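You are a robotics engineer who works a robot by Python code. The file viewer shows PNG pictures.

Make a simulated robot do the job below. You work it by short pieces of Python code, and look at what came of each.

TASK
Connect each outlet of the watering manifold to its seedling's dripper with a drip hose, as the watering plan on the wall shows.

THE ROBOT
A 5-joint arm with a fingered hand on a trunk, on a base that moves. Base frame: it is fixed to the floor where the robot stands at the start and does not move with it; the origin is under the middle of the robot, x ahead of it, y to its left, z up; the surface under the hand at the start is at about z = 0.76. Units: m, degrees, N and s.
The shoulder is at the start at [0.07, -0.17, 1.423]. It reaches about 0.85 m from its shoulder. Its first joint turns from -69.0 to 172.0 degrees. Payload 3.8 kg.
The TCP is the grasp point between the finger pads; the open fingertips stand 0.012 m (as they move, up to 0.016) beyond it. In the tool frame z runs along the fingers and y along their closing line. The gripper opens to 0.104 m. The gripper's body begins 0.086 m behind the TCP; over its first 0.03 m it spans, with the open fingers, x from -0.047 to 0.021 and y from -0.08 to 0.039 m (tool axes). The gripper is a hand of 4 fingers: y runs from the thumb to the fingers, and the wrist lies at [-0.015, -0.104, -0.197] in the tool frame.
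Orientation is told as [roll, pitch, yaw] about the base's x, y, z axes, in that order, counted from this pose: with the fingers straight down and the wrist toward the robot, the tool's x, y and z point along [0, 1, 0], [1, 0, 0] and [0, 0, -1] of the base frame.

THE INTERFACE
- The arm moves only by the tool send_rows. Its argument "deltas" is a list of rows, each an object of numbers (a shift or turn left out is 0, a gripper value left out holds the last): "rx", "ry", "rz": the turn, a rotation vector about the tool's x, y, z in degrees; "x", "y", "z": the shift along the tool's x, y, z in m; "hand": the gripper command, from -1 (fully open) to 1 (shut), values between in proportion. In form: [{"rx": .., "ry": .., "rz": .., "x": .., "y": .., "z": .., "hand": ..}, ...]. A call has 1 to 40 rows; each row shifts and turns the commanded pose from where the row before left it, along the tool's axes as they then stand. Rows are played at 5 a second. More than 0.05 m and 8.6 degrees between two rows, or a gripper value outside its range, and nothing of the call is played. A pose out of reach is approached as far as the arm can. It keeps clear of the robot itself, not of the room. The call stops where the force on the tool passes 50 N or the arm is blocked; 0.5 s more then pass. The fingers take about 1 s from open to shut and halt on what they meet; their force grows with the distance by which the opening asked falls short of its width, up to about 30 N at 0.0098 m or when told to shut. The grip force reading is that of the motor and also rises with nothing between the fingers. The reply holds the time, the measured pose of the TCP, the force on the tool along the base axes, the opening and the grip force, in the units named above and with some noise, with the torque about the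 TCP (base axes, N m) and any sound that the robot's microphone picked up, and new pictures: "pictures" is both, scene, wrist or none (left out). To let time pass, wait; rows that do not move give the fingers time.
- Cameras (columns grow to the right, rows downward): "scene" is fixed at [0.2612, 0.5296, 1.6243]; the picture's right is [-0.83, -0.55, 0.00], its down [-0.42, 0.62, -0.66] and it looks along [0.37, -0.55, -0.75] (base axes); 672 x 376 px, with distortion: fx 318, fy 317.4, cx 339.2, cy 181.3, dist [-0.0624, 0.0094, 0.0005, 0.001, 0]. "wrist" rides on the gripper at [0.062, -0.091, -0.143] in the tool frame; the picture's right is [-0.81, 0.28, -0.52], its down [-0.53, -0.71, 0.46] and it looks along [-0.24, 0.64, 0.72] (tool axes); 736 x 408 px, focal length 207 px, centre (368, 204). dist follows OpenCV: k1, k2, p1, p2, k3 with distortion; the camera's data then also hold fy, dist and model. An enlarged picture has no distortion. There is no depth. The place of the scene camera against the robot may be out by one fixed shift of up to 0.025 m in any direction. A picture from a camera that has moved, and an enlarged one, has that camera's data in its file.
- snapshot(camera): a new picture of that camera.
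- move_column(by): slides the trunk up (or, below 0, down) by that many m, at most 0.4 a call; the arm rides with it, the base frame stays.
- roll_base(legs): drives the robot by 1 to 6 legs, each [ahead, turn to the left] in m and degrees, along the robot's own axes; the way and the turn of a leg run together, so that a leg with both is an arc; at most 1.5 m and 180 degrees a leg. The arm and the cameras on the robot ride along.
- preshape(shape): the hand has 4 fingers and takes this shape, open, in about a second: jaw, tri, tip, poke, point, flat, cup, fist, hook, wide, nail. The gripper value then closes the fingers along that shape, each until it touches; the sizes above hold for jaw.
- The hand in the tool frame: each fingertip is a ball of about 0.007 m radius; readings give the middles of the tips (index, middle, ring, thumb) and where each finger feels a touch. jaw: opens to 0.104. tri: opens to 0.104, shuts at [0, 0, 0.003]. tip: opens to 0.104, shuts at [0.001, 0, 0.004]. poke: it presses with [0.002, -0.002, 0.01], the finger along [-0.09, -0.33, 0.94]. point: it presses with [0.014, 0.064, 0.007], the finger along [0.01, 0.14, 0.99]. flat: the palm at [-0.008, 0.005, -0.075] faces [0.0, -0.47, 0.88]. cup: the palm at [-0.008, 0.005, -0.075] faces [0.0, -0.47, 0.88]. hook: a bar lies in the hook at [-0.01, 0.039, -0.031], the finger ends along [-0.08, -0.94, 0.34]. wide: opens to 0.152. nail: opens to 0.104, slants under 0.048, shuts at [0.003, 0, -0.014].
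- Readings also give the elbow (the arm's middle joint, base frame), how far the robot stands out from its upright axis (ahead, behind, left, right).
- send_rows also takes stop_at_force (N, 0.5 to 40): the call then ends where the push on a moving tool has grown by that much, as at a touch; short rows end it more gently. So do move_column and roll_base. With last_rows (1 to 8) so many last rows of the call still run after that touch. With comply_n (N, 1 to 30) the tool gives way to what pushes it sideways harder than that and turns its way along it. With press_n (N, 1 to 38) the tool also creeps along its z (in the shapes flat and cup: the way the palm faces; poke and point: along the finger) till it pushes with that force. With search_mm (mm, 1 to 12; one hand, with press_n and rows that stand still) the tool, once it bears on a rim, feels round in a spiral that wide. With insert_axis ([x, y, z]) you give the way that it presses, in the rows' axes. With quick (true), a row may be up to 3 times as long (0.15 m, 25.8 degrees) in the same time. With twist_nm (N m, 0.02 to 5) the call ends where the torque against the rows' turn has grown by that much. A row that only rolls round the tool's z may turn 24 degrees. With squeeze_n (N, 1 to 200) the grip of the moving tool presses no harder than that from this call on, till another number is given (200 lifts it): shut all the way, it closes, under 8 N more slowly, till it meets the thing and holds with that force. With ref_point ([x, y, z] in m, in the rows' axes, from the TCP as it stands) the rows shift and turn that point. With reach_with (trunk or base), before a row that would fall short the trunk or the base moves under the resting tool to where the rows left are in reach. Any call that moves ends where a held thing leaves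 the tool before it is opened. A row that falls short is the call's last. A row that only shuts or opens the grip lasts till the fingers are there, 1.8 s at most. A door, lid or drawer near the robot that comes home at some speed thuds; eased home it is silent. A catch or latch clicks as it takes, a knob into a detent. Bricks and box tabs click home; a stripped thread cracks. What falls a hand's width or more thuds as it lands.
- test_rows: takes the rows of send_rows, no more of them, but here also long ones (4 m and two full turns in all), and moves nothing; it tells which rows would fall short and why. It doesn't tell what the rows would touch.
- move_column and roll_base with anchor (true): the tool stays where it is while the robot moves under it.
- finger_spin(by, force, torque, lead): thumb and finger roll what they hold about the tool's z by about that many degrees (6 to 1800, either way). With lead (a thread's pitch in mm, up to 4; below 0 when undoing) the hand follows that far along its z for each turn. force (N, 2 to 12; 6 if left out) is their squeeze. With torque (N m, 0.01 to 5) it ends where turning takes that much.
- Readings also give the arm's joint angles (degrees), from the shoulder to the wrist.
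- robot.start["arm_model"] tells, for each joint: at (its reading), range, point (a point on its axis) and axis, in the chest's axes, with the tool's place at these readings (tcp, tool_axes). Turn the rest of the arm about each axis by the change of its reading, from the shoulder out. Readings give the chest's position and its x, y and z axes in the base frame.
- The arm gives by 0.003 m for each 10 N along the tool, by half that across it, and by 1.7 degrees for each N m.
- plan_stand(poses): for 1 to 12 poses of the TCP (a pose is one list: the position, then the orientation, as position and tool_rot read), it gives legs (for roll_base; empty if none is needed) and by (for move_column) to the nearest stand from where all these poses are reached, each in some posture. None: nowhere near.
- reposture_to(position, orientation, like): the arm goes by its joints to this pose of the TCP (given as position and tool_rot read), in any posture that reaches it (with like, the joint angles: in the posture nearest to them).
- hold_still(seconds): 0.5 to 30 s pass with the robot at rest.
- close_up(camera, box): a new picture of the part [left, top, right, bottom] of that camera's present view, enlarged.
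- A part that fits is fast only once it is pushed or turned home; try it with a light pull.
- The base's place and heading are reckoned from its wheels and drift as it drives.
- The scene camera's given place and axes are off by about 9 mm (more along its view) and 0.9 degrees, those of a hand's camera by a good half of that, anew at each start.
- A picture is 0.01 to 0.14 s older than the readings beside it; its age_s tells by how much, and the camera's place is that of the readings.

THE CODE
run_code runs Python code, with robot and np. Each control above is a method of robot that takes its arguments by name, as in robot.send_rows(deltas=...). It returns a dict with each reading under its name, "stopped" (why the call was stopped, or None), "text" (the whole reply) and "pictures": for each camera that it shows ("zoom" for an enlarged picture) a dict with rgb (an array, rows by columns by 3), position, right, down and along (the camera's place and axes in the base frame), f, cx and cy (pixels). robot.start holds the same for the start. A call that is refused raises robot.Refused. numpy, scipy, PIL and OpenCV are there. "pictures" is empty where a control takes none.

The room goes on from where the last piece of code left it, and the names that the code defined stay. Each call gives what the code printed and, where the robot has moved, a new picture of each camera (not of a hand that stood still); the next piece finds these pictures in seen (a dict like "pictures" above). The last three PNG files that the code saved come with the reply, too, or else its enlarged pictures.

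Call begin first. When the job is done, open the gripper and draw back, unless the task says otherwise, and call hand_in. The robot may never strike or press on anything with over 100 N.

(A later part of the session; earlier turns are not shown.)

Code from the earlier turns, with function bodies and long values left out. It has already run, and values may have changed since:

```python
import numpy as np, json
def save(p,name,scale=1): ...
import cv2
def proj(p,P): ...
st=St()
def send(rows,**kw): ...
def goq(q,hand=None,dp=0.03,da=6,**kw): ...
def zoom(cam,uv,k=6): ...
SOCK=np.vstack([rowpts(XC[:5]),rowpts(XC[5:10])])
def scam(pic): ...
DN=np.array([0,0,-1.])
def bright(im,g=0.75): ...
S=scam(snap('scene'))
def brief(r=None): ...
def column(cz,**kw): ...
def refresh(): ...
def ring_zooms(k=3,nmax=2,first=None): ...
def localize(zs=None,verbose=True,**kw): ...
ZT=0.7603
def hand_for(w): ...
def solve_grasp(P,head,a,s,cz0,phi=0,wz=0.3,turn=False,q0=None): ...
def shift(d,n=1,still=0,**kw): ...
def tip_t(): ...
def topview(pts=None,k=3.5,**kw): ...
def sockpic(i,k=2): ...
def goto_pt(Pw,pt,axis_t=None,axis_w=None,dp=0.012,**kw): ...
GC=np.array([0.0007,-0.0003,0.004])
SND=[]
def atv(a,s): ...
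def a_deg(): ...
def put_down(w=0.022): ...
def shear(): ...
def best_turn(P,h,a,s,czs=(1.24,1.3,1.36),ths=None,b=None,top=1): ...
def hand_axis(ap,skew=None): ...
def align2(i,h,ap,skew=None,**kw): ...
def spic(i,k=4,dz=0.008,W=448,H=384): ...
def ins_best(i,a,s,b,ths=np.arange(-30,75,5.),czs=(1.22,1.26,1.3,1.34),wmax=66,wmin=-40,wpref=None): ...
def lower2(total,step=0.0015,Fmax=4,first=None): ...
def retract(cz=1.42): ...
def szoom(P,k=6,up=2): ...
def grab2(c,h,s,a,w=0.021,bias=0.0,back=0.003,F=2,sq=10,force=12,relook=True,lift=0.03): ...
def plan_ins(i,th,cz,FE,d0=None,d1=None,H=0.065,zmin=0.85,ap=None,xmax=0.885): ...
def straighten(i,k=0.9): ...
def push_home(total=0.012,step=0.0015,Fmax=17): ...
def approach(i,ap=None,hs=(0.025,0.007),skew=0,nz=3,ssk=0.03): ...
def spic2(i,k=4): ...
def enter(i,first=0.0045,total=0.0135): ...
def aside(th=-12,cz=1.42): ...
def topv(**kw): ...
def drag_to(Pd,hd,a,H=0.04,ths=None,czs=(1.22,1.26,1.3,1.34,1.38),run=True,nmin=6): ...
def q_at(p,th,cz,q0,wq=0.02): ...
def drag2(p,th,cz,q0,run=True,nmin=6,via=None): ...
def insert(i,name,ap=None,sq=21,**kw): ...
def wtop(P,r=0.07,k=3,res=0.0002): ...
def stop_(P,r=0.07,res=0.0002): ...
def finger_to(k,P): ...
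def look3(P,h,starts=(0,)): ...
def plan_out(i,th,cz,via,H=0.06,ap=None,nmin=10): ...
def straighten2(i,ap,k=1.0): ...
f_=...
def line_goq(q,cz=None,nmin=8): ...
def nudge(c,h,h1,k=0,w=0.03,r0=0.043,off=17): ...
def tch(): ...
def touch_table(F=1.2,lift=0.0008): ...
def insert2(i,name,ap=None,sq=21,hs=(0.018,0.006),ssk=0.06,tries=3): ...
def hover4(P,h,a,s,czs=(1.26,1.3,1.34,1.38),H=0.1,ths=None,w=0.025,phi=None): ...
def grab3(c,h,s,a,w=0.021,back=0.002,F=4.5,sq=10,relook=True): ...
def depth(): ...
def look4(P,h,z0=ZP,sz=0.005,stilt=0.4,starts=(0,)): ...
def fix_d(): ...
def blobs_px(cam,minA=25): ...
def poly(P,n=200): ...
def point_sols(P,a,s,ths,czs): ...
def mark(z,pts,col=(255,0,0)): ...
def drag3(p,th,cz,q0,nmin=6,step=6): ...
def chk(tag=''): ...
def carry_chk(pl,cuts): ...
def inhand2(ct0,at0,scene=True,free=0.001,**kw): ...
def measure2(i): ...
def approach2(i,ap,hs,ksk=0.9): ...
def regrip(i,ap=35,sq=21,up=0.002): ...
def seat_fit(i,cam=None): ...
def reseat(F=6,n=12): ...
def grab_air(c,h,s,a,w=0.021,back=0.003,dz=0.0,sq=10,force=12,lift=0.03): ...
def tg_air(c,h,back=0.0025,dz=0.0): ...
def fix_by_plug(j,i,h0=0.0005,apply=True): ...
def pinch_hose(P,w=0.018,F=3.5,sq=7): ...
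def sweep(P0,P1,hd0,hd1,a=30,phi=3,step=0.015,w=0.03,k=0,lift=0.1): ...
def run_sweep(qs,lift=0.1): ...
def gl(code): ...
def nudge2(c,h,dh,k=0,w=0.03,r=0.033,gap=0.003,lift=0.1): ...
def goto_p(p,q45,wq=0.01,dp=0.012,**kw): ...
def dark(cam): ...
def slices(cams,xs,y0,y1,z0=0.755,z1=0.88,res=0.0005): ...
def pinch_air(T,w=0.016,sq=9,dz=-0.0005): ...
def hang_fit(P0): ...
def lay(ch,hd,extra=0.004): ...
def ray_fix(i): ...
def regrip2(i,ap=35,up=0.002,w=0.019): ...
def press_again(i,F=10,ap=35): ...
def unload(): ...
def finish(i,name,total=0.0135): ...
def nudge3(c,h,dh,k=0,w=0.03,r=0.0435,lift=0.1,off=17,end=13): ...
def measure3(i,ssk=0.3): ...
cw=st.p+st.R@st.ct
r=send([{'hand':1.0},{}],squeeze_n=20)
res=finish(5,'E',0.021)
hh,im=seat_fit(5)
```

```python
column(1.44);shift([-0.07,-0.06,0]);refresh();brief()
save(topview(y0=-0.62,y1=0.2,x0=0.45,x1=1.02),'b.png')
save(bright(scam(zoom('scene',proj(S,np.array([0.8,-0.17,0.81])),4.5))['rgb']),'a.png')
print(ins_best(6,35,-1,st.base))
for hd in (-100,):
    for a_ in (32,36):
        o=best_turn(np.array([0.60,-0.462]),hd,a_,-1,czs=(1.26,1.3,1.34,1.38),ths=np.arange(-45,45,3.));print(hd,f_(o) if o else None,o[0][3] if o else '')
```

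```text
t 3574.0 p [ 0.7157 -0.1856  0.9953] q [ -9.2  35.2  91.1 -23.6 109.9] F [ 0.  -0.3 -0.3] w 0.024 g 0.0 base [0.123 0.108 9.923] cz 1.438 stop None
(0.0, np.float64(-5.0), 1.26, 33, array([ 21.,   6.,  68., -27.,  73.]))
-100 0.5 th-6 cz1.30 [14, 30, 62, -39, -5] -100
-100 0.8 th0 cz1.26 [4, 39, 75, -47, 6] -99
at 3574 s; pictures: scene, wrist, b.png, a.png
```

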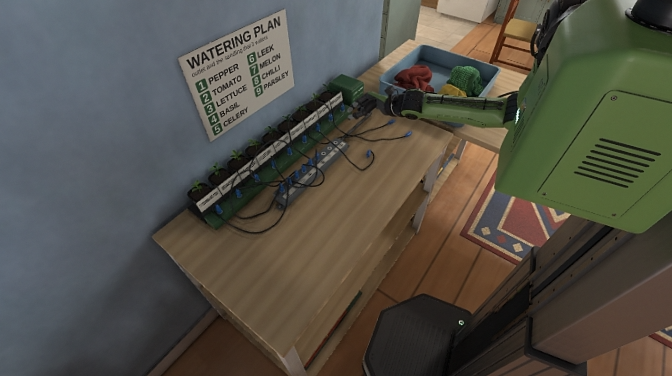

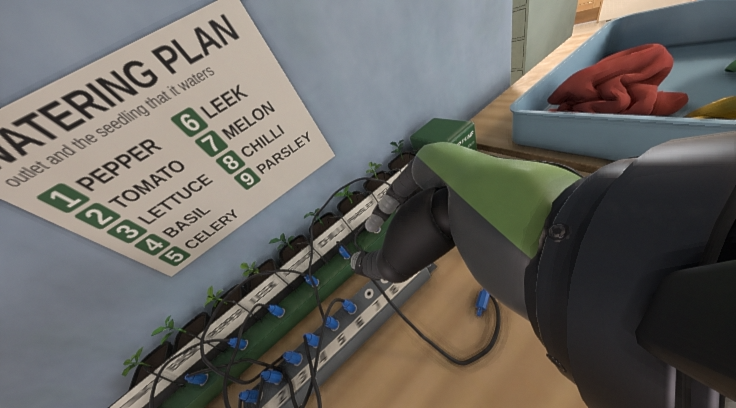

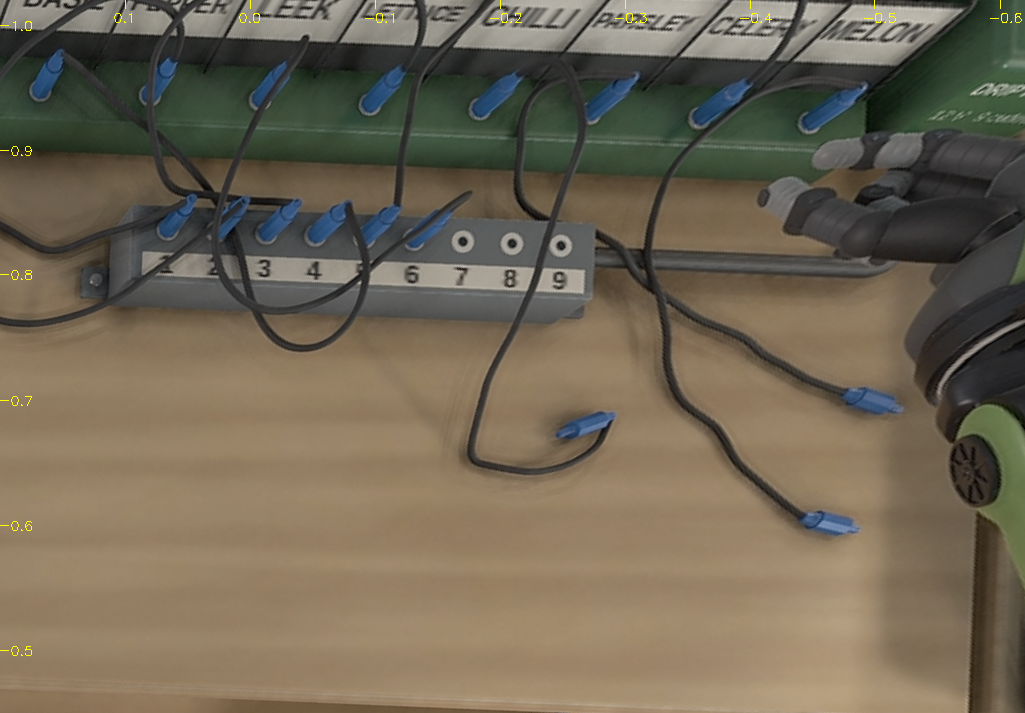

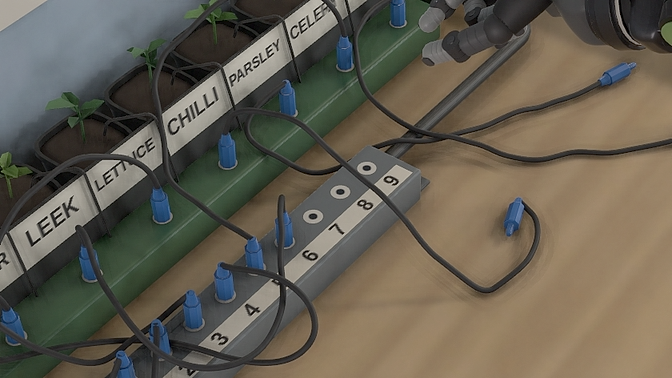

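```python
P=np.array([0.60,-0.462])
hover4(P,-100,37,-1,czs=(1.26,1.28),H=0.1,ths=np.arange(-8,8,2.))
localize(ring_zooms(k=2.5,nmax=3));brief()
c,h=look3(P,-100);save(st.pz,'b.png')
q,cz,e=solve_grasp(np.r_[c[:2],ZT+0.009],h,37,-1,st.cp[2]-0.1,phi=0.3,q0=st.q);print(q.round(),round(cz,3),{k:round(float(v),1) for k,v in e.items()});goq(q);refresh()
im=grab2(c,h,-1,36,w=0.0195,back=0.003,F=3.2,sq=10,force=11,lift=0.035);print(depth());save(im,'a.png');chk()
```

```text
1.0 th4 cz1.26 [-2, 44, 76, -47, 13]
[ -1.  44.  76. -48.  13.] 1.26 {'pos': 0.0, 'phi': 0.5, 'skew': -0.0, 'a': 37.0, 'turn': 0.0}
localize: too few rings 0
t 3589.7 p [ 0.5992 -0.4617  0.8738] q [ -1.   44.   75.8 -47.6  13.1] F [-0.   0.3 -0.1] w 0.0231 g 0.0 base [0.125 0.109 3.933] cz 1.360 stop None
plug [ 0.601  -0.4614  0.766 ] head -103.9 pitch -1.1 inl 0.66
[  0.  44.  76. -51.  15.] 1.258 {'pos': 0.0, 'phi': 0.4, 'skew': -0.4, 'a': 35.6, 'turn': 0.0}
relook [0.1 0.2 0.6] 0.0 inl 0.69
down [-0.3 -0.7  8.9] [-1.1 -0.3  4. ] [True, False, False, False]
closed 9.8 [0.2, 22.8, 1.8] [ 1.1 -0.1  4.3]
force 11.0 shear [0.3, 23.0, 0.7]
inhand ct [ 0.3 -0.2  6.1] a 35.7 skew 0.8 sh [0. 0. 0.] inl 0.42 out 0.00 [448] dist 23.0 g 11.2
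(np.float64(1.7069804055497102), np.float64(2.407669934106929))
inhand ct [ 0.3 -0.2  5.8] a 35.3 skew 1.3 sh [0. 0. 0.] inl 0.36 out 0.00 [438] dist 23.0 g 11.2
 [1.5 2.2] [0.3, 23.0, 0.7]
at 3605 s; pictures: scene, wrist, b.png, a.png
```

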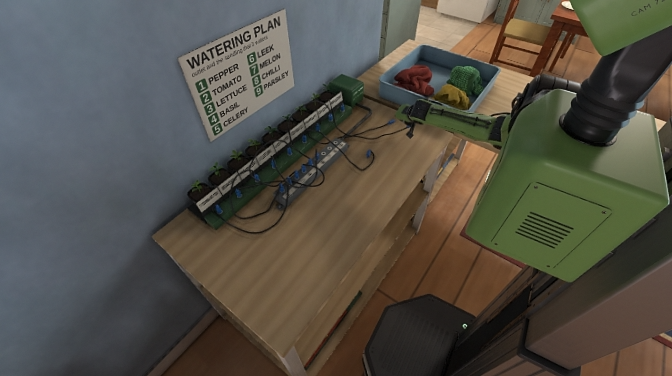

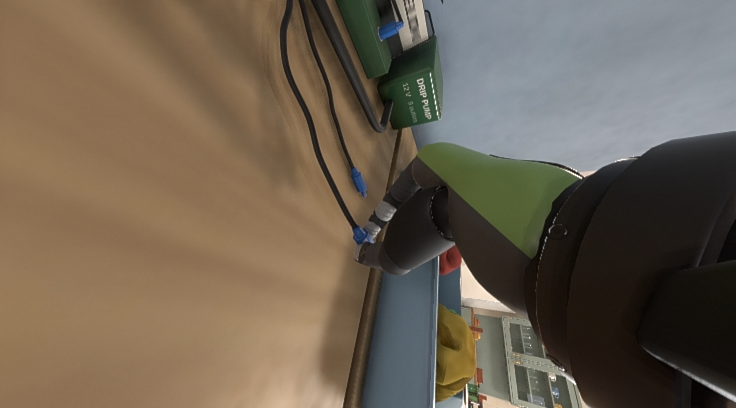

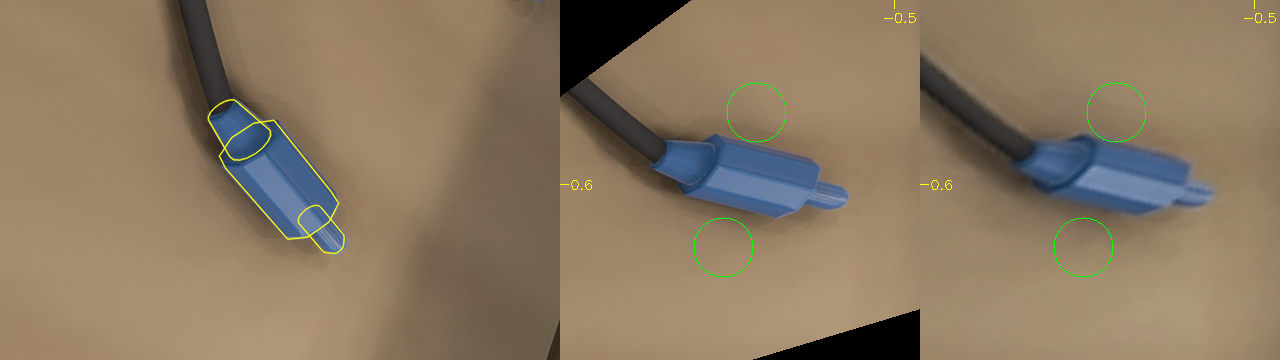

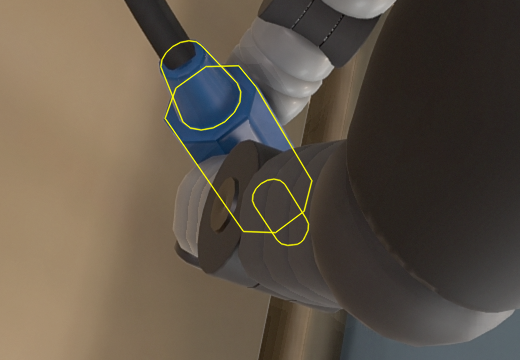

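```python
put_down(w=0.021);column(st.cp[2]+0.07);refresh()
c,h=look3(c,h)
q,cz,e=solve_grasp(np.r_[c[:2],ZT+0.009],h,39,-1,1.258,phi=-1.0,q0=st.q);print(q.round(),round(cz,3),{k:round(float(v),1) for k,v in e.items()});goq(q);refresh()
im=grab2(c,h,-1,37,w=0.019,back=0.003,F=3.2,sq=10,force=11,lift=0.035);print(depth());save(im,'a.png');chk()
```

```text
put h 8.1
plug [ 0.6015 -0.4615  0.7662] head -103.8 pitch -0.7 inl 0.67
[ -1.  44.  78. -50.  17.] 1.252 {'pos': 0.0, 'phi': -0.8, 'skew': -0.9, 'a': 35.5, 'turn': 0.0}
relook [-0.4  0.7  0.3] 0.4 inl 0.72
down [-0.3  0.2  6.5] [0.2 0.1 3.6] [True, False, False, True]
closed 10.5 [0.2, 23.4, 0.6] [ 0.7 -0.4  3.6]
force 11.7 shear [3.1, 23.5, -0.8]
inhand ct [0.7 0.8 5.8] a 35.2 skew 3.4 sh [0. 0. 0.] inl 0.33 out 0.00 [443] dist 23.5 g 10.5
(np.float64(1.778115345114744), np.float64(1.926185964928462))
inhand ct [0.9 0.8 5.9] a 35.0 skew 1.9 sh [0. 0. 0.] inl 0.31 out 0.00 [470] dist 23.5 g 11.0
 [1.7 2.2] [3.1, 23.5, -0.8]
at 3628 s; pictures: scene, wrist, a.png
```

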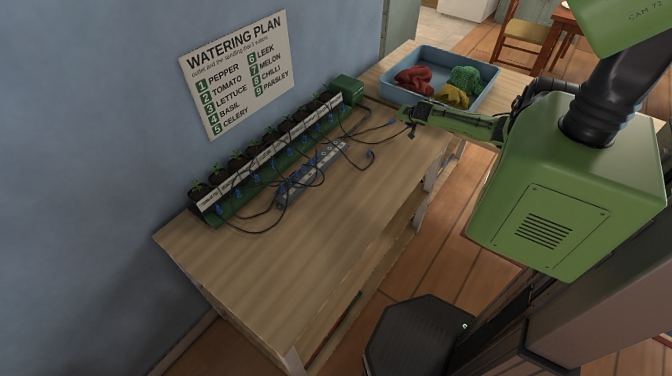

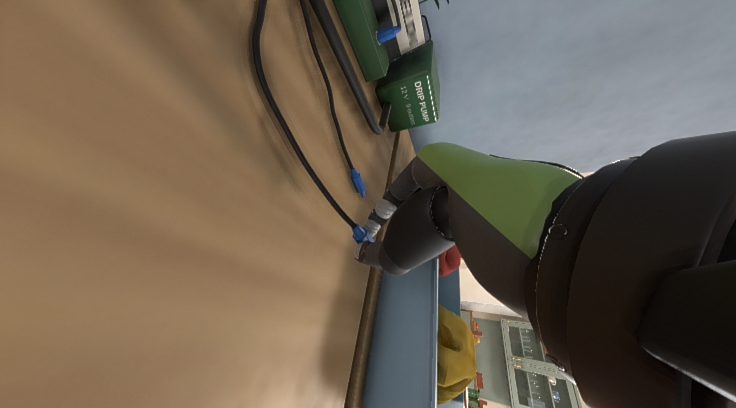

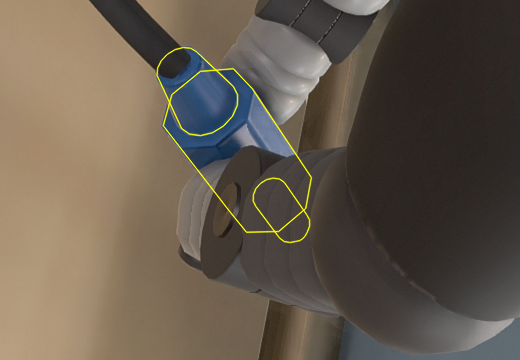

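```python
pl=plan_out(6,-3,1.26,[[0.66,-0.44,0.91],[0.74,-0.38,1.01],[0.82,-0.29,1.05],[0.835,-0.2,1.04]],ap=35,H=0.20,nmin=14)
ok=carry_chk(pl,[3,6,9,12]);refresh();brief();chk('end')
save(bright(scam(zoom('scene',proj(S,np.array([0.83,-0.25,0.88])),3.5))['rgb']),'a.png')
```

```text
[ 19.   8.  71. -28.  76.] 33
path [[0.6, -0.46, 0.82], [0.62, -0.45, 0.85], [0.66, -0.44, 0.91], [0.68, -0.42, 0.94], [0.73, -0.39, 0.99], [0.75, -0.37, 1.02], [0.77, -0.34, 1.03], [0.82, -0.29, 1.05], [0.83, -0.25, 1.05], [0.82, -0.18, 1.03], [0.8, -0.15, 1.02]] low 0.809 maxx 0.840 
[[-2.0, 45.0, 78.0, -51.0, 17.0], [8.0, 43.0, 81.0, -54.0, 30.0], [18.0, 36.0, 82.0, -57.0, 41.0], [27.0, 26.0, 75.0, -51.0, 52.0], [28.0, 14.0, 68.0, -38.0, 66.0]]
inhand ct [0.6 1.2 6.2] a 34.8 skew -0.5 sh [0. 0. 0.] inl 0.38 out 0.00 [441] dist 22.3 g 10.6
k3 [1.4 2.1] [1.3, 22.3, 0.9]
inhand ct [0.4 1.2 7.1] a 36.4 skew -2.3 sh [0. 0. 0.] inl 0.36 out 0.00 [468] dist 22.3 g 10.9
k6 [2.1 2.7] [1.3, 22.3, 0.9]
inhand ct [0.4 1.1 6.5] a 33.6 skew -1.6 sh [0. 0. 0.] inl 0.55 out 0.03 [383] dist 22.6 g 11.3
k9 [1.7 2.3] [1.3, 22.6, 0.9]
inhand ct [0.6 1.1 6.3] a 34.1 skew 0.3 sh [0. 0. 0.] inl 0.52 out 0.00 [388] dist 22.6 g 10.9
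k12 [1.5 2.2] [1.3, 22.6, 0.9]
t 3669.0 p [ 0.8031 -0.1457  1.0248] q [ 19.3   8.1  70.8 -28.   75.8] F [0.1 0.  0. ] w 0.0086 g 11.0 base [ 0.124  0.107 -3.017] cz 1.461 stop None
inhand ct [1.3 1.1 6.2] a 35.8 skew 2.0 sh [0. 0. 0.] inl 0.46 out 0.00 [357] dist 22.6 g 11.0
end [0.9 2.5] [1.3, 22.6, 0.9]
at 3669 s; pictures: scene, wrist, a.png
```

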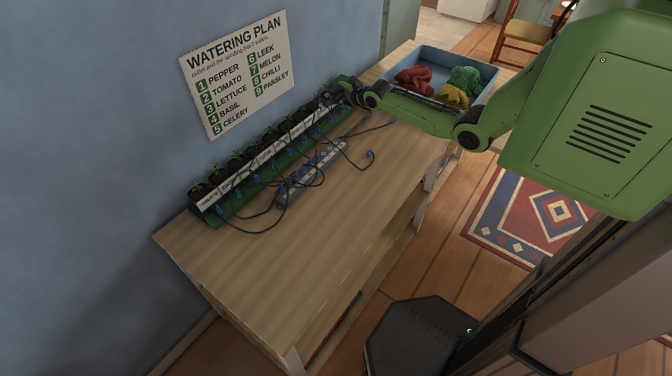

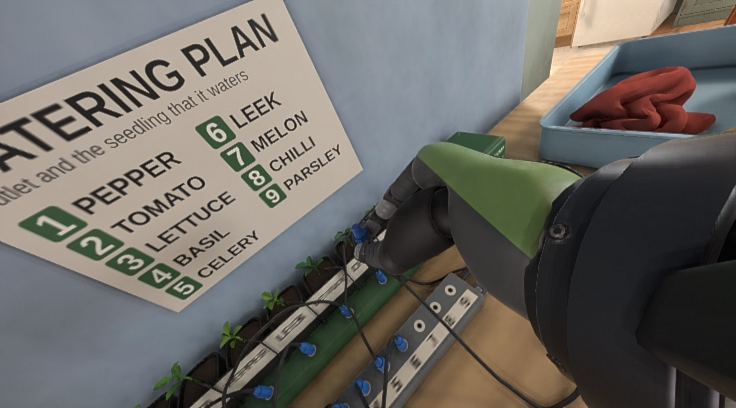

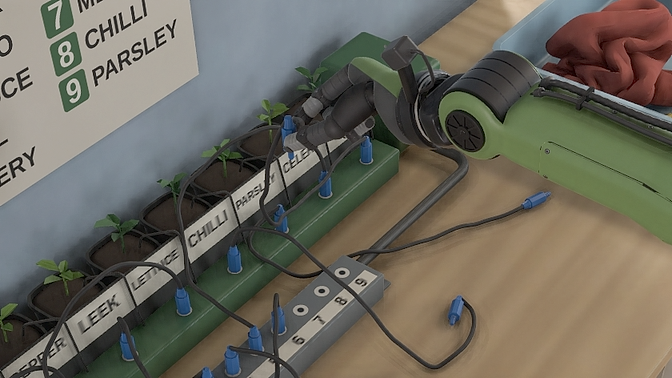

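```python
column(1.38,stop_at_force=2.5);refresh();chk('low')
i1=bright(scam(zoom('scene',proj(S,np.array([0.84,-0.22,0.85])),4.5))['rgb'])
column(1.33,stop_at_force=2.5);refresh();brief();chk('low2')
i2=bright(scam(zoom('scene',proj(S,np.array([0.84,-0.22,0.85])),4.5))['rgb'])
save(np.vstack([i1,i2]),'a.png')
```

```text
inhand ct [-0.1  1.1  6.6] a 33.3 skew 0.1 sh [0. 0. 0.] inl 0.44 out 0.01 [354] dist 22.5 g 10.8
low [2.5 2.5] [1.1, 22.5, 2.0]
t 3680.3 p [ 0.8025 -0.1462  0.8907] q [ 19.3   8.1  70.2 -27.3  75.8] F [-0.3  0.2  0.6] w 0.0091 g 10.9 base [ 0.124  0.109 -3.023] cz 1.330 stop None
inhand ct [7.9 0.3 0.8] a 19.3 skew 13.8 sh [0. 0. 0.] inl 0.13 out 0.26 [402] dist 23.0 g 11.4
low2 fit doubtful [0.5, 23.0, 1.6]
at 3681 s; pictures: scene, wrist, a.png
```

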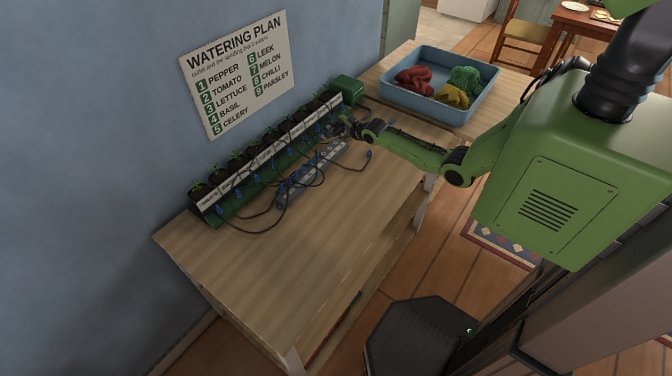

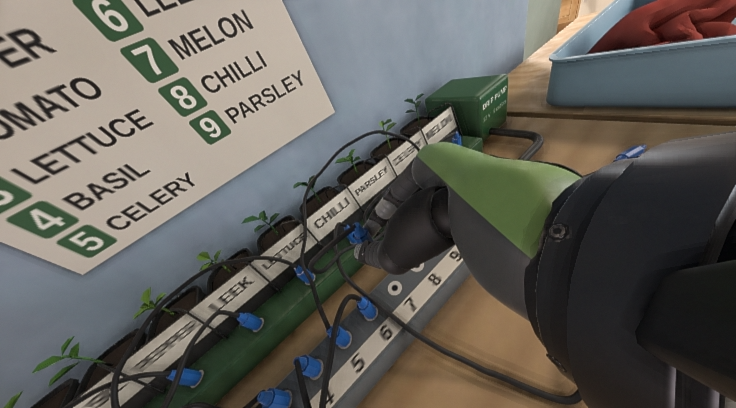

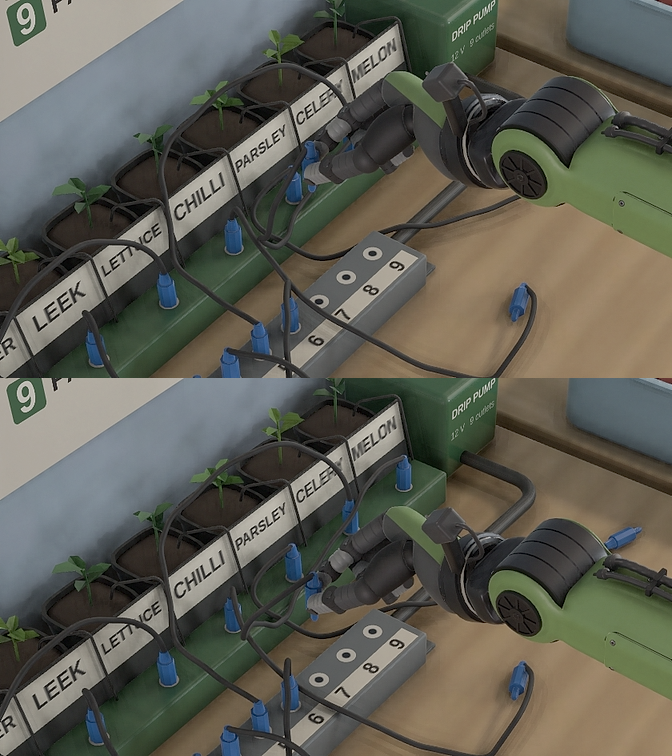

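```python
column(1.302,stop_at_force=2.5);im=measure3(6,ssk=0.1)
corr,im2=ray_fix(6);save(np.hstack([im,cv2.resize(im2,(450,360))]),'a.png')
save(bright(scam(zoom('scene',proj(S,np.array([0.82,-0.15,0.82])),6))['rgb']),'b.png')
```

```text
ct [1.1 0.9 6.2] at [-0.81 -0.02  0.59] sh [ 0.3  1.7 -0. ] inl 0.38 [1.6 2.4] [0.5, 23.0, 1.6] g 10.8
  tip-sock [-0.1  2.2 40.1] tilt [0.1 1.5] [ 0.2 -0.2 -0.1]
hole not seen
at 3684 s; pictures: scene, wrist, a.png, b.png
```

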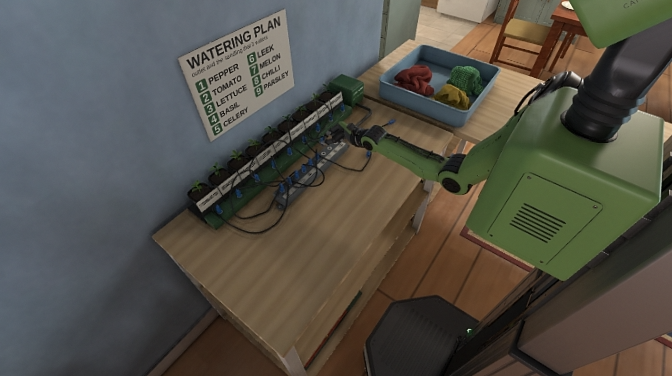

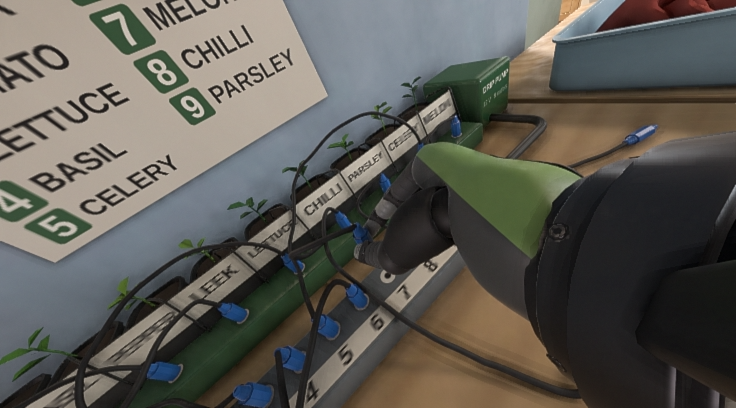

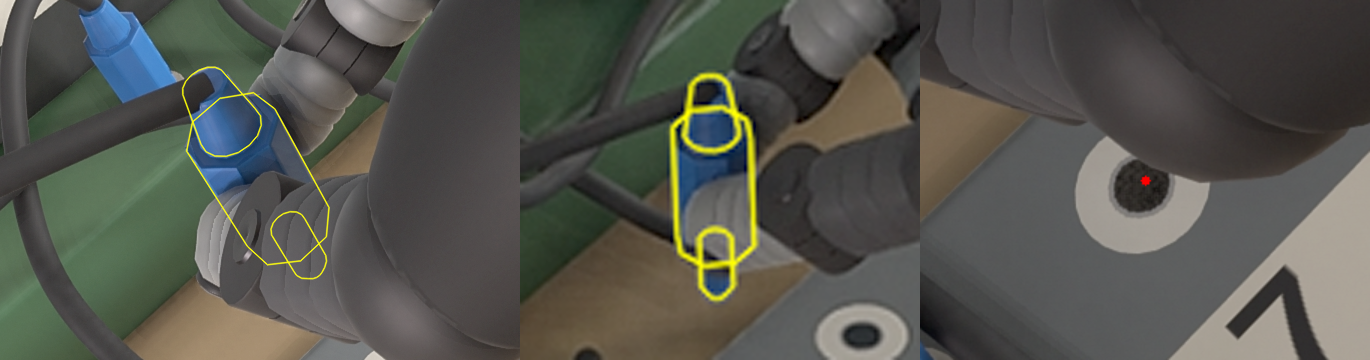

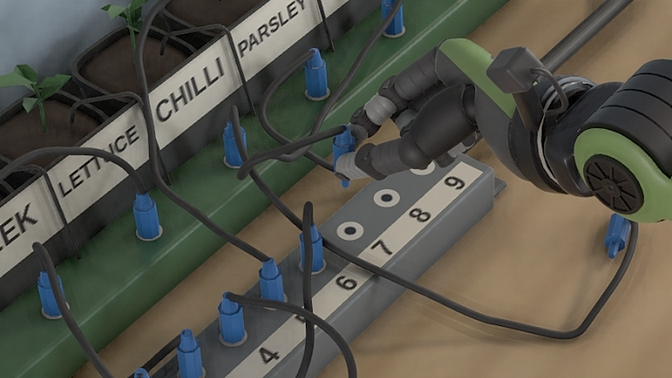

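```python
r=send([{'hand':1.0},{}],squeeze_n=16);im=measure3(6,ssk=0.1)
def approach3(i,ap,hs,ksk=0.6,ssk=0.1):
    for hh in hs:
        h0=(st.p+st.R@tip_t()-SOCK[i])[2];align2(i,h0,ap,skew=st.at[1]*ksk);column(st.cp[2]-(h0-hh));im=measure3(i,ssk=ssk)
    return im
im=approach3(6,35,(0.018,0.0055))
save(im,'a.png');save(np.hstack([spic2(6),sockpic(6,1)]),'b.png')
```

```text
ct [0.7 0.9 6. ] at [-0.8   0.08  0.6 ] sh [-0.1  2.2 -0.1] inl 0.40 [0.9 2.5] [2.7, 22.9, 1.2] g 6.6
  tip-sock [ 0.9  0.9 39.9] tilt [ 3.9 -2.4] [-0.2 -0.3  0.5]
ct [0.7 0.9 5.9] at [-0.81  0.06  0.59] sh [-1.7  2.8 -0.1] inl 0.40 [1.2 2.3] [1.8, 22.9, 1.4] g 6.9
  tip-sock [-1.6  0.1 19.1] tilt [ 1.3 -0.4] [-0.2 -0.1 -0.4]
ct [1.  0.8 5.7] at [-0.81  0.    0.59] sh [-1.5  3.3 -0.1] inl 0.41 [0.9 1.7] [1.0, 23.2, 0.6] g 7.3
  tip-sock [-0.6  1.2  6. ] tilt [-0.1  2.3] [-0.1 -0.   0.1]
at 3689 s; pictures: scene, wrist, a.png, b.png
```

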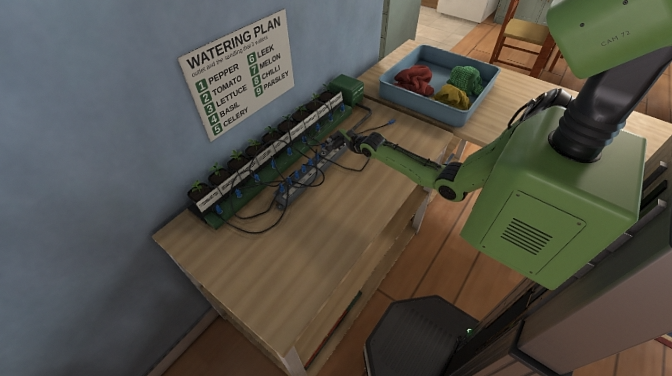

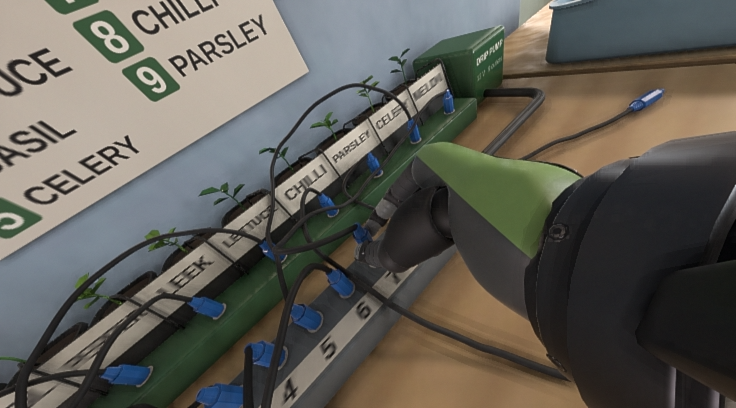

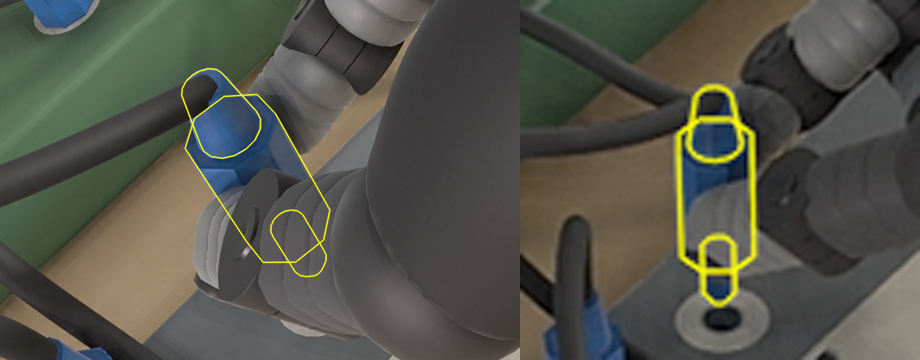

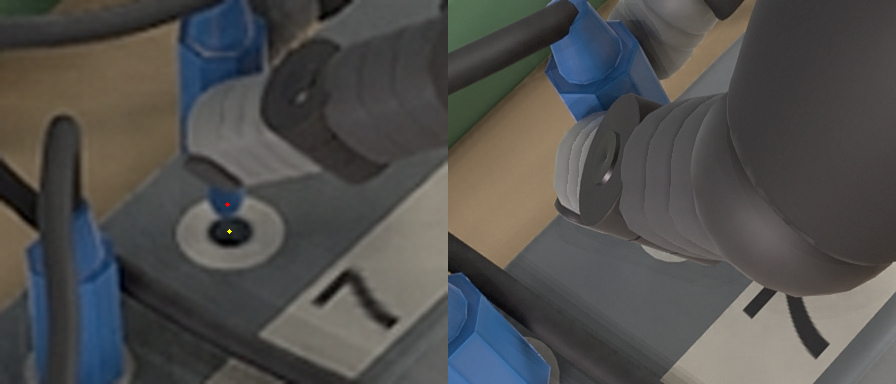

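```python
lower2(0.0105,0.0015,1.8,first=0.003)
im=measure3(6,ssk=0.1);print(tch())
save(im,'a.png');save(np.hstack([spic2(6),sockpic(6,1)]),'b.png')
```

```text
3.0:[-0.2, -0.0, 0.2]/23.2 4.5:[-0.5, -0.1, 0.0]/23.2 6.0:[-0.5, 0.5, 0.6]/23.2 7.5:[-0.7, -0.2, 1.4]/23.6 9.0:[-1.2, 0.5, 1.7]/21.2 10.5:[1.4, 0.8, 12.0]/13.7 g 16.2
ct [-8.8 -1.8  7.3] at [-0.77 -0.01  0.63] sh [ 1.1  2.3 -0.1] inl 0.37 [6.8 0.8] [11.7, 13.9, 0.7] g 16.3
  tip-sock [ 0.8  1.7 -4.7] tilt [3.1 4.4] [ 1.2  1.1 11.8]
[True, False, False, True]
at 3696 s; pictures: scene, wrist, a.png, b.png
```

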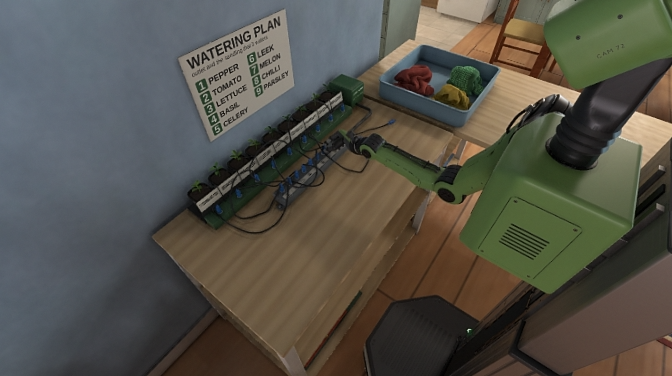

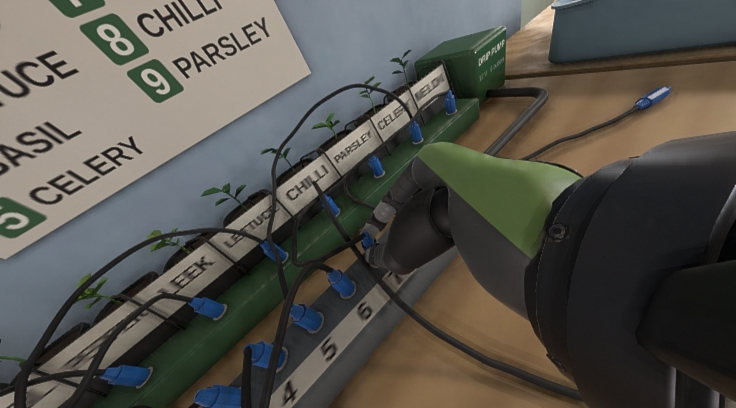

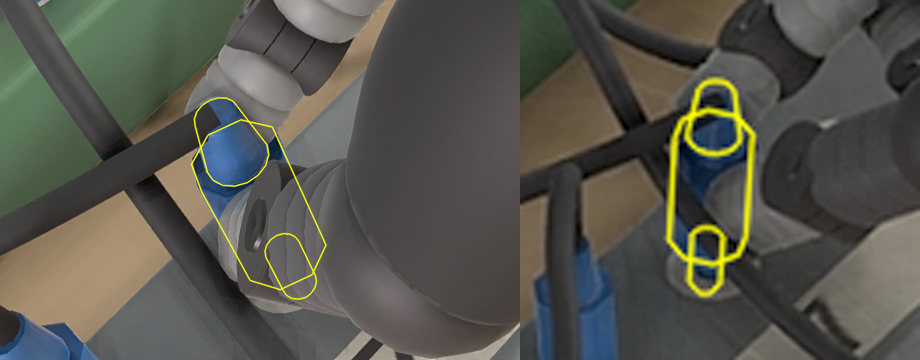

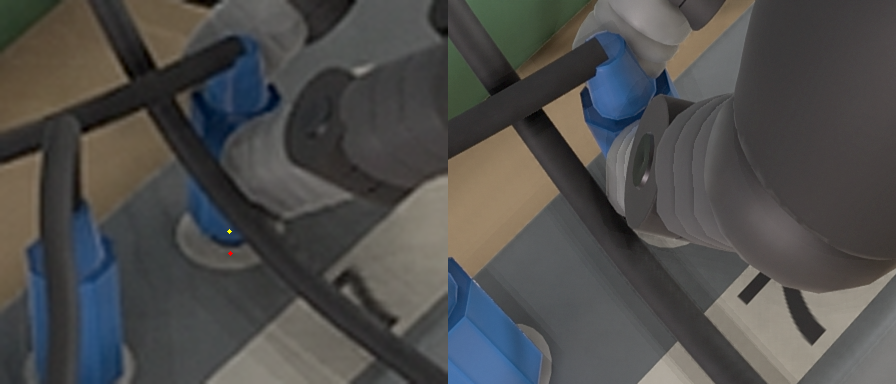

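```python
print(SND[-2:],st.r['t'] if 't' in st.r else '')
send([{'hand':hand_for(0.02)},{},{}]);refresh();print(shear(),st.F.round(1),tch())
st.ct=np.array([-0.005,0,0.007]);st.at=atv(35,-1)
im=measure3(6,ssk=0.1);hh,im2=seat_fit(6);print(hh)
save(np.hstack([im,cv2.resize(im2,(257,360))]),'a.png');save(np.hstack([spic2(6),sockpic(6,1)]),'b.png')
```

```text
[(3315.0, 'heard: snap'), (3550.2, 'heard: snap')] 
[-0.6, 33.2, 1.3] [-0.2 -0.4 -0.3] [False, False, False, False]
ct [-10.3  -0.3  12.4] at [-0.83  0.04  0.55] sh [-2.3  1.3 -0.1] inl 0.39 [13.8  2. ] [-0.6, 33.2, 1.3] g 0.1
  tip-sock [-0.3 -0.5 -8.6] tilt [-0.4 -1.1] [-0.1  0.3 -0.3]
3.06915274897316
at 3700 s; pictures: scene, wrist, a.png, b.png
```

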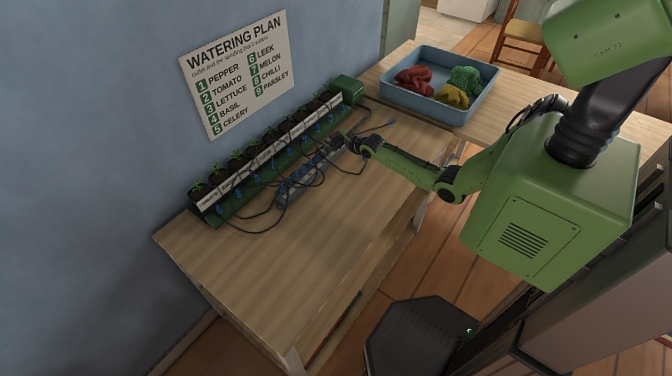

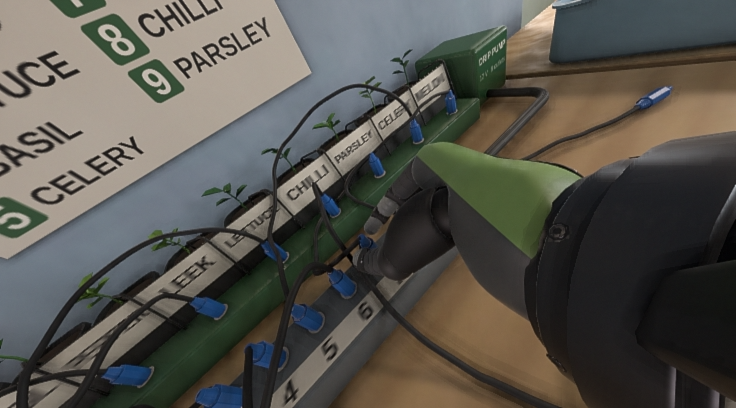

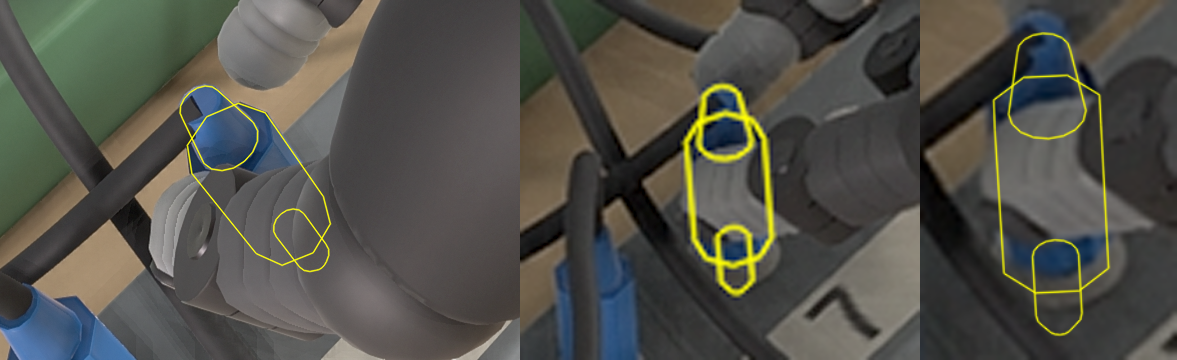

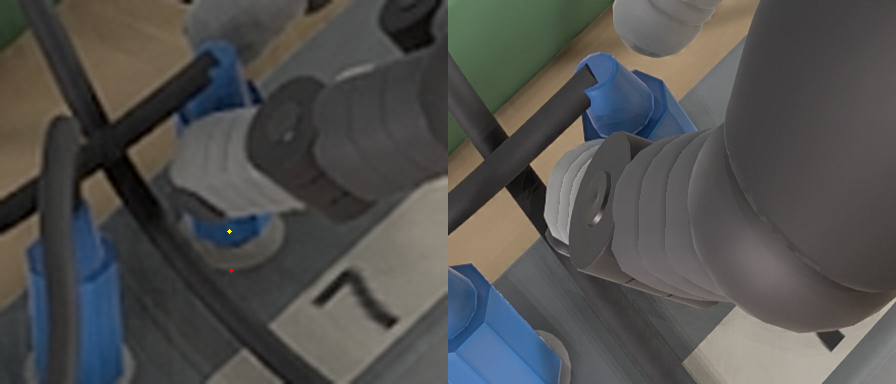

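```python
brief();cw=st.p+st.R@st.ct
im=measure3(6,ssk=0.1);cw=st.p+st.R@st.ct
tgt=cw+[0,0,0.003];print('move',((tgt-st.p-st.R@GC)*1e3).round(1))
goto_pt(tgt,GC,atv(35,-1),DN,dp=0.004);refresh();print(st.F.round(1),tch())
st.ct=GC+atv(35,-1)*0.003;im=measure3(6,ssk=0.1)
save(im,'a.png');save(np.hstack([spic2(6),sockpic(6,1)]),'b.png')
```

```text
t 3700.5 p [ 0.8036 -0.1473  0.8271] q [ 19.7   8.2  71.8 -29.8  77.8] F [-0.1  0.3 -0.3] w 0.0175 g 0.1 base [ 0.124  0.109 -3.023] cz 1.256 stop None
ct [-10.3  -0.3  12.6] at [-0.84  0.03  0.55] sh [-1.8  1.7 -0.1] inl 0.37 [13.9  2.2] [-0.6, 33.2, 1.3] g 0.1
  tip-sock [ 0.2  0.  -8.8] tilt [-0.7 -0.9] [ 0.  -0.1  0. ]
move [  0.5   0.8 -10.9]
[-0.3  0.4  0. ] [False, False, True, False]
ct [ 5.8 -0.3  4.3] at [-0.84 -0.    0.55] sh [-4.4  1.1 -0.1] inl 0.56 [-4.9  4. ] [0.6, 32.6, 0.4] g 0.0
  tip-sock [-1.7  0.3 -8.8] tilt [-2.3 -0.7] [ 0.  -0.2  0.8]
at 3703 s; pictures: scene, wrist, a.png, b.png
```

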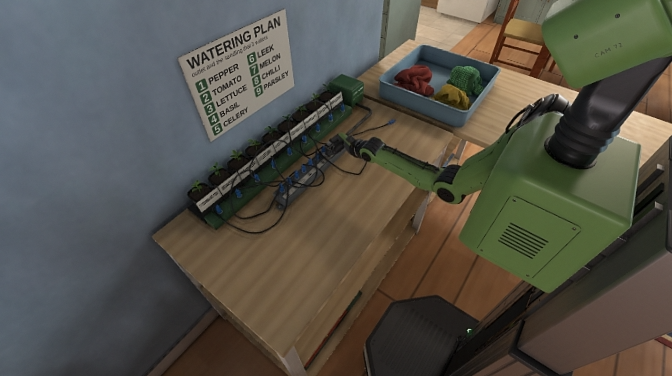

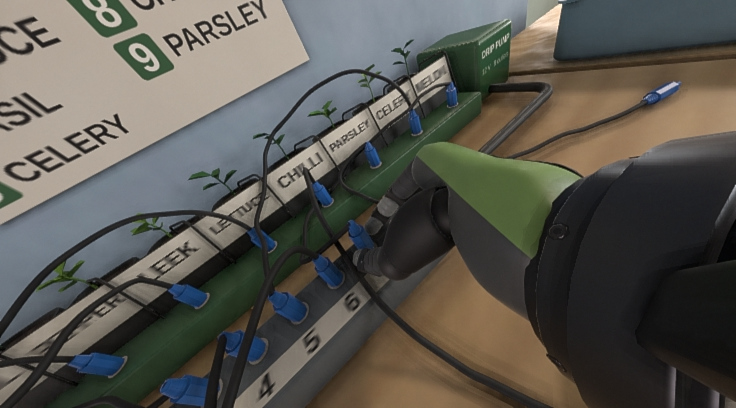

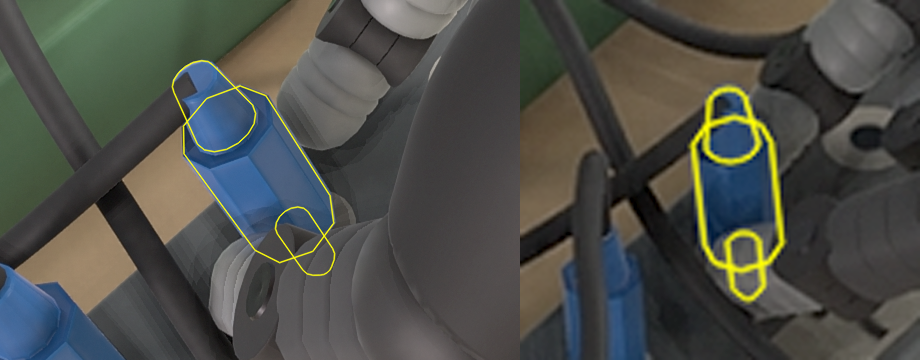

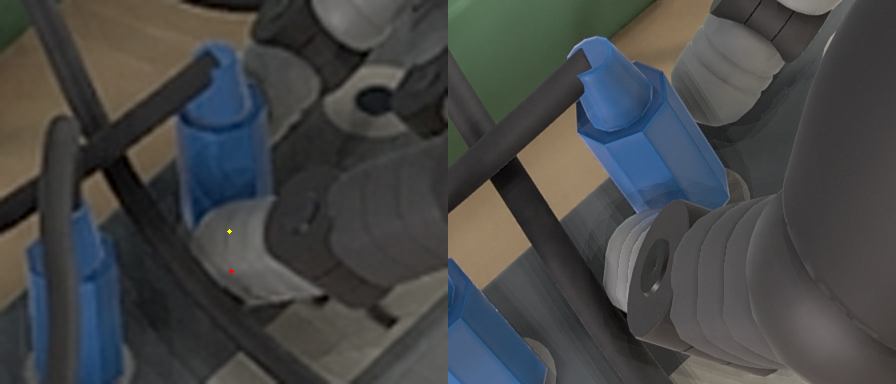

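```python
for it in range(3):
    cw=st.p+st.R@st.ct;tgt=cw+[0,0,0.003];d=tgt-st.p-st.R@GC;print('move',(d*1e3).round(1))
    if np.linalg.norm(d)<0.0013: break
    goto_pt(tgt,GC,atv(35,-1),DN,dp=0.004);refresh();print(st.F.round(1),tch())
    st.ct=GC+atv(35,-1)*0.003;im=measure3(6,ssk=0.1)
save(im,'a.png');save(np.hstack([spic2(6),sockpic(6,1)]),'b.png')
```

```text
move [2.7 1.7 7. ]
[-0.5  0.2 -0.2] [False, False, False, False]
ct [-0.5 -0.4  4. ] at [-0.83  0.01  0.56] sh [-2.7  0.3 -0.1] inl 0.57 [0.6 0.3] [0.1, 32.9, 0.8] g 0.1
  tip-sock [-0.3 -1.1 -9.5] tilt [-0.8 -1.3] [-0.5  0.1  0.3]
move [-0.6 -0.3  2. ]
[-0.2 -0.1 -0.2] [False, False, False, False]
ct [-1.  -0.2  4.9] at [-0.83  0.02  0.56] sh [-1.8 -0.5 -0. ] inl 0.57 [1.5 0.8] [0.1, 32.9, 0.8] g 0.1
  tip-sock [-0.4 -0.9 -9.1] tilt [-0.6 -1.6] [ 0.1 -0.1 -0.1]
move [-0.2 -0.2  1.1]
at 3706 s; pictures: scene, wrist, a.png, b.png
```

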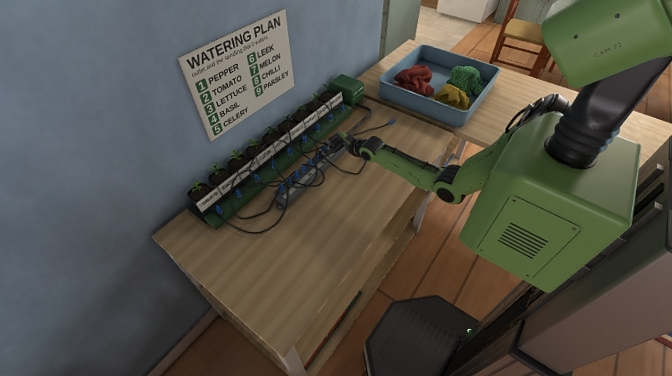

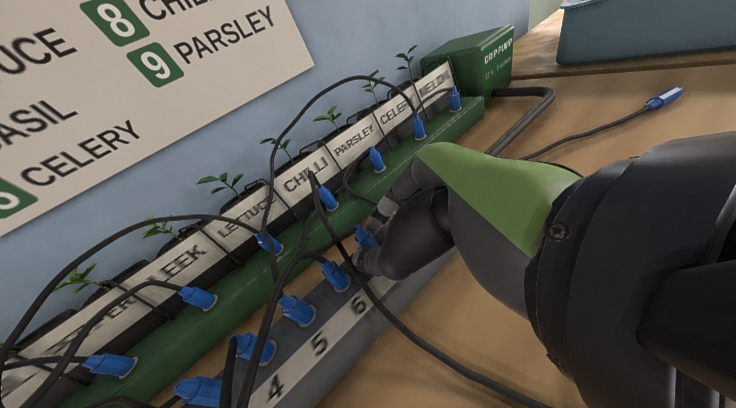

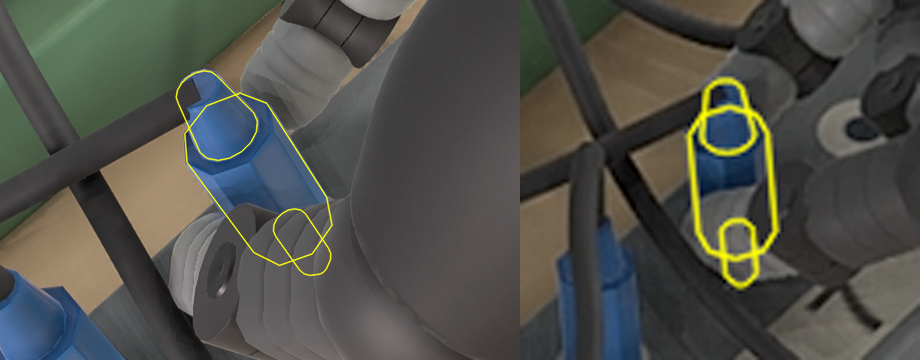

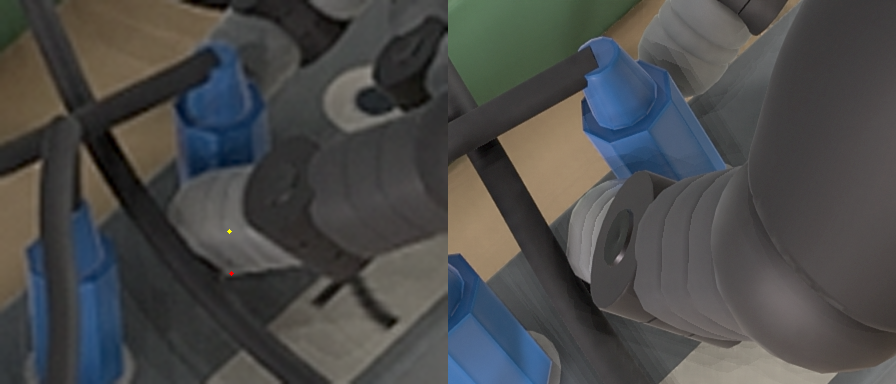

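```python
r=send([{'hand':1.0},{},{}],squeeze_n=8);refresh();print(r['gripper_force'],shear(),st.F.round(1),tch())
r=send([{'hand':1.0},{},{}],squeeze_n=20);refresh();print(r['gripper_force'],shear(),st.F.round(1))
res=finish(6,'C',0.019);print(res)
hh,im=seat_fit(6);print(hh)
save(np.hstack([spic(6,3),sockpic(6,1)]),'b.png')
```

```text
3.4 [0.6, 24.4, 1.1] [-0.8  0.4  0.1] [True, False, False, True]
9.0 [1.0, 22.6, 1.9] [-0.1  1.   0.4]
   3717.9 heard: snap
1.5:[0.4, 0.4, 1.8]/22.6 3.0:[0.1, 1.2, 3.3]/23.1 4.5:[-0.4, 1.4, 4.8]/20.5 6.0:[-0.9, 1.3, 6.2]/22.6 7.5:[0.4, 0.6, 6.9]/22.6 9.0:[0.2, 0.7, 9.6]/22.6 10.5:[0.1, 0.4, 10.4]/23.1 12.0:[0.8, 0.9, 7.9]/23.1 [-0.1, 23.1, 0.9] [True, False, False, True]
tug [5.1, 3.8, 1.1, 0.5, -0.2, -0.1, 0.1, 0.3, -1.1, -2.6] 
reseat [-0.4, -0.0, 1.9, 3.0, 4.2, 6.4, 7.9, 9.0, 8.0, 6.0, 4.6, 1.9]
F [ 0.   1.1 -0.4]
True
-0.10540180059891115
at 3747 s; pictures: scene, wrist, b.png
```

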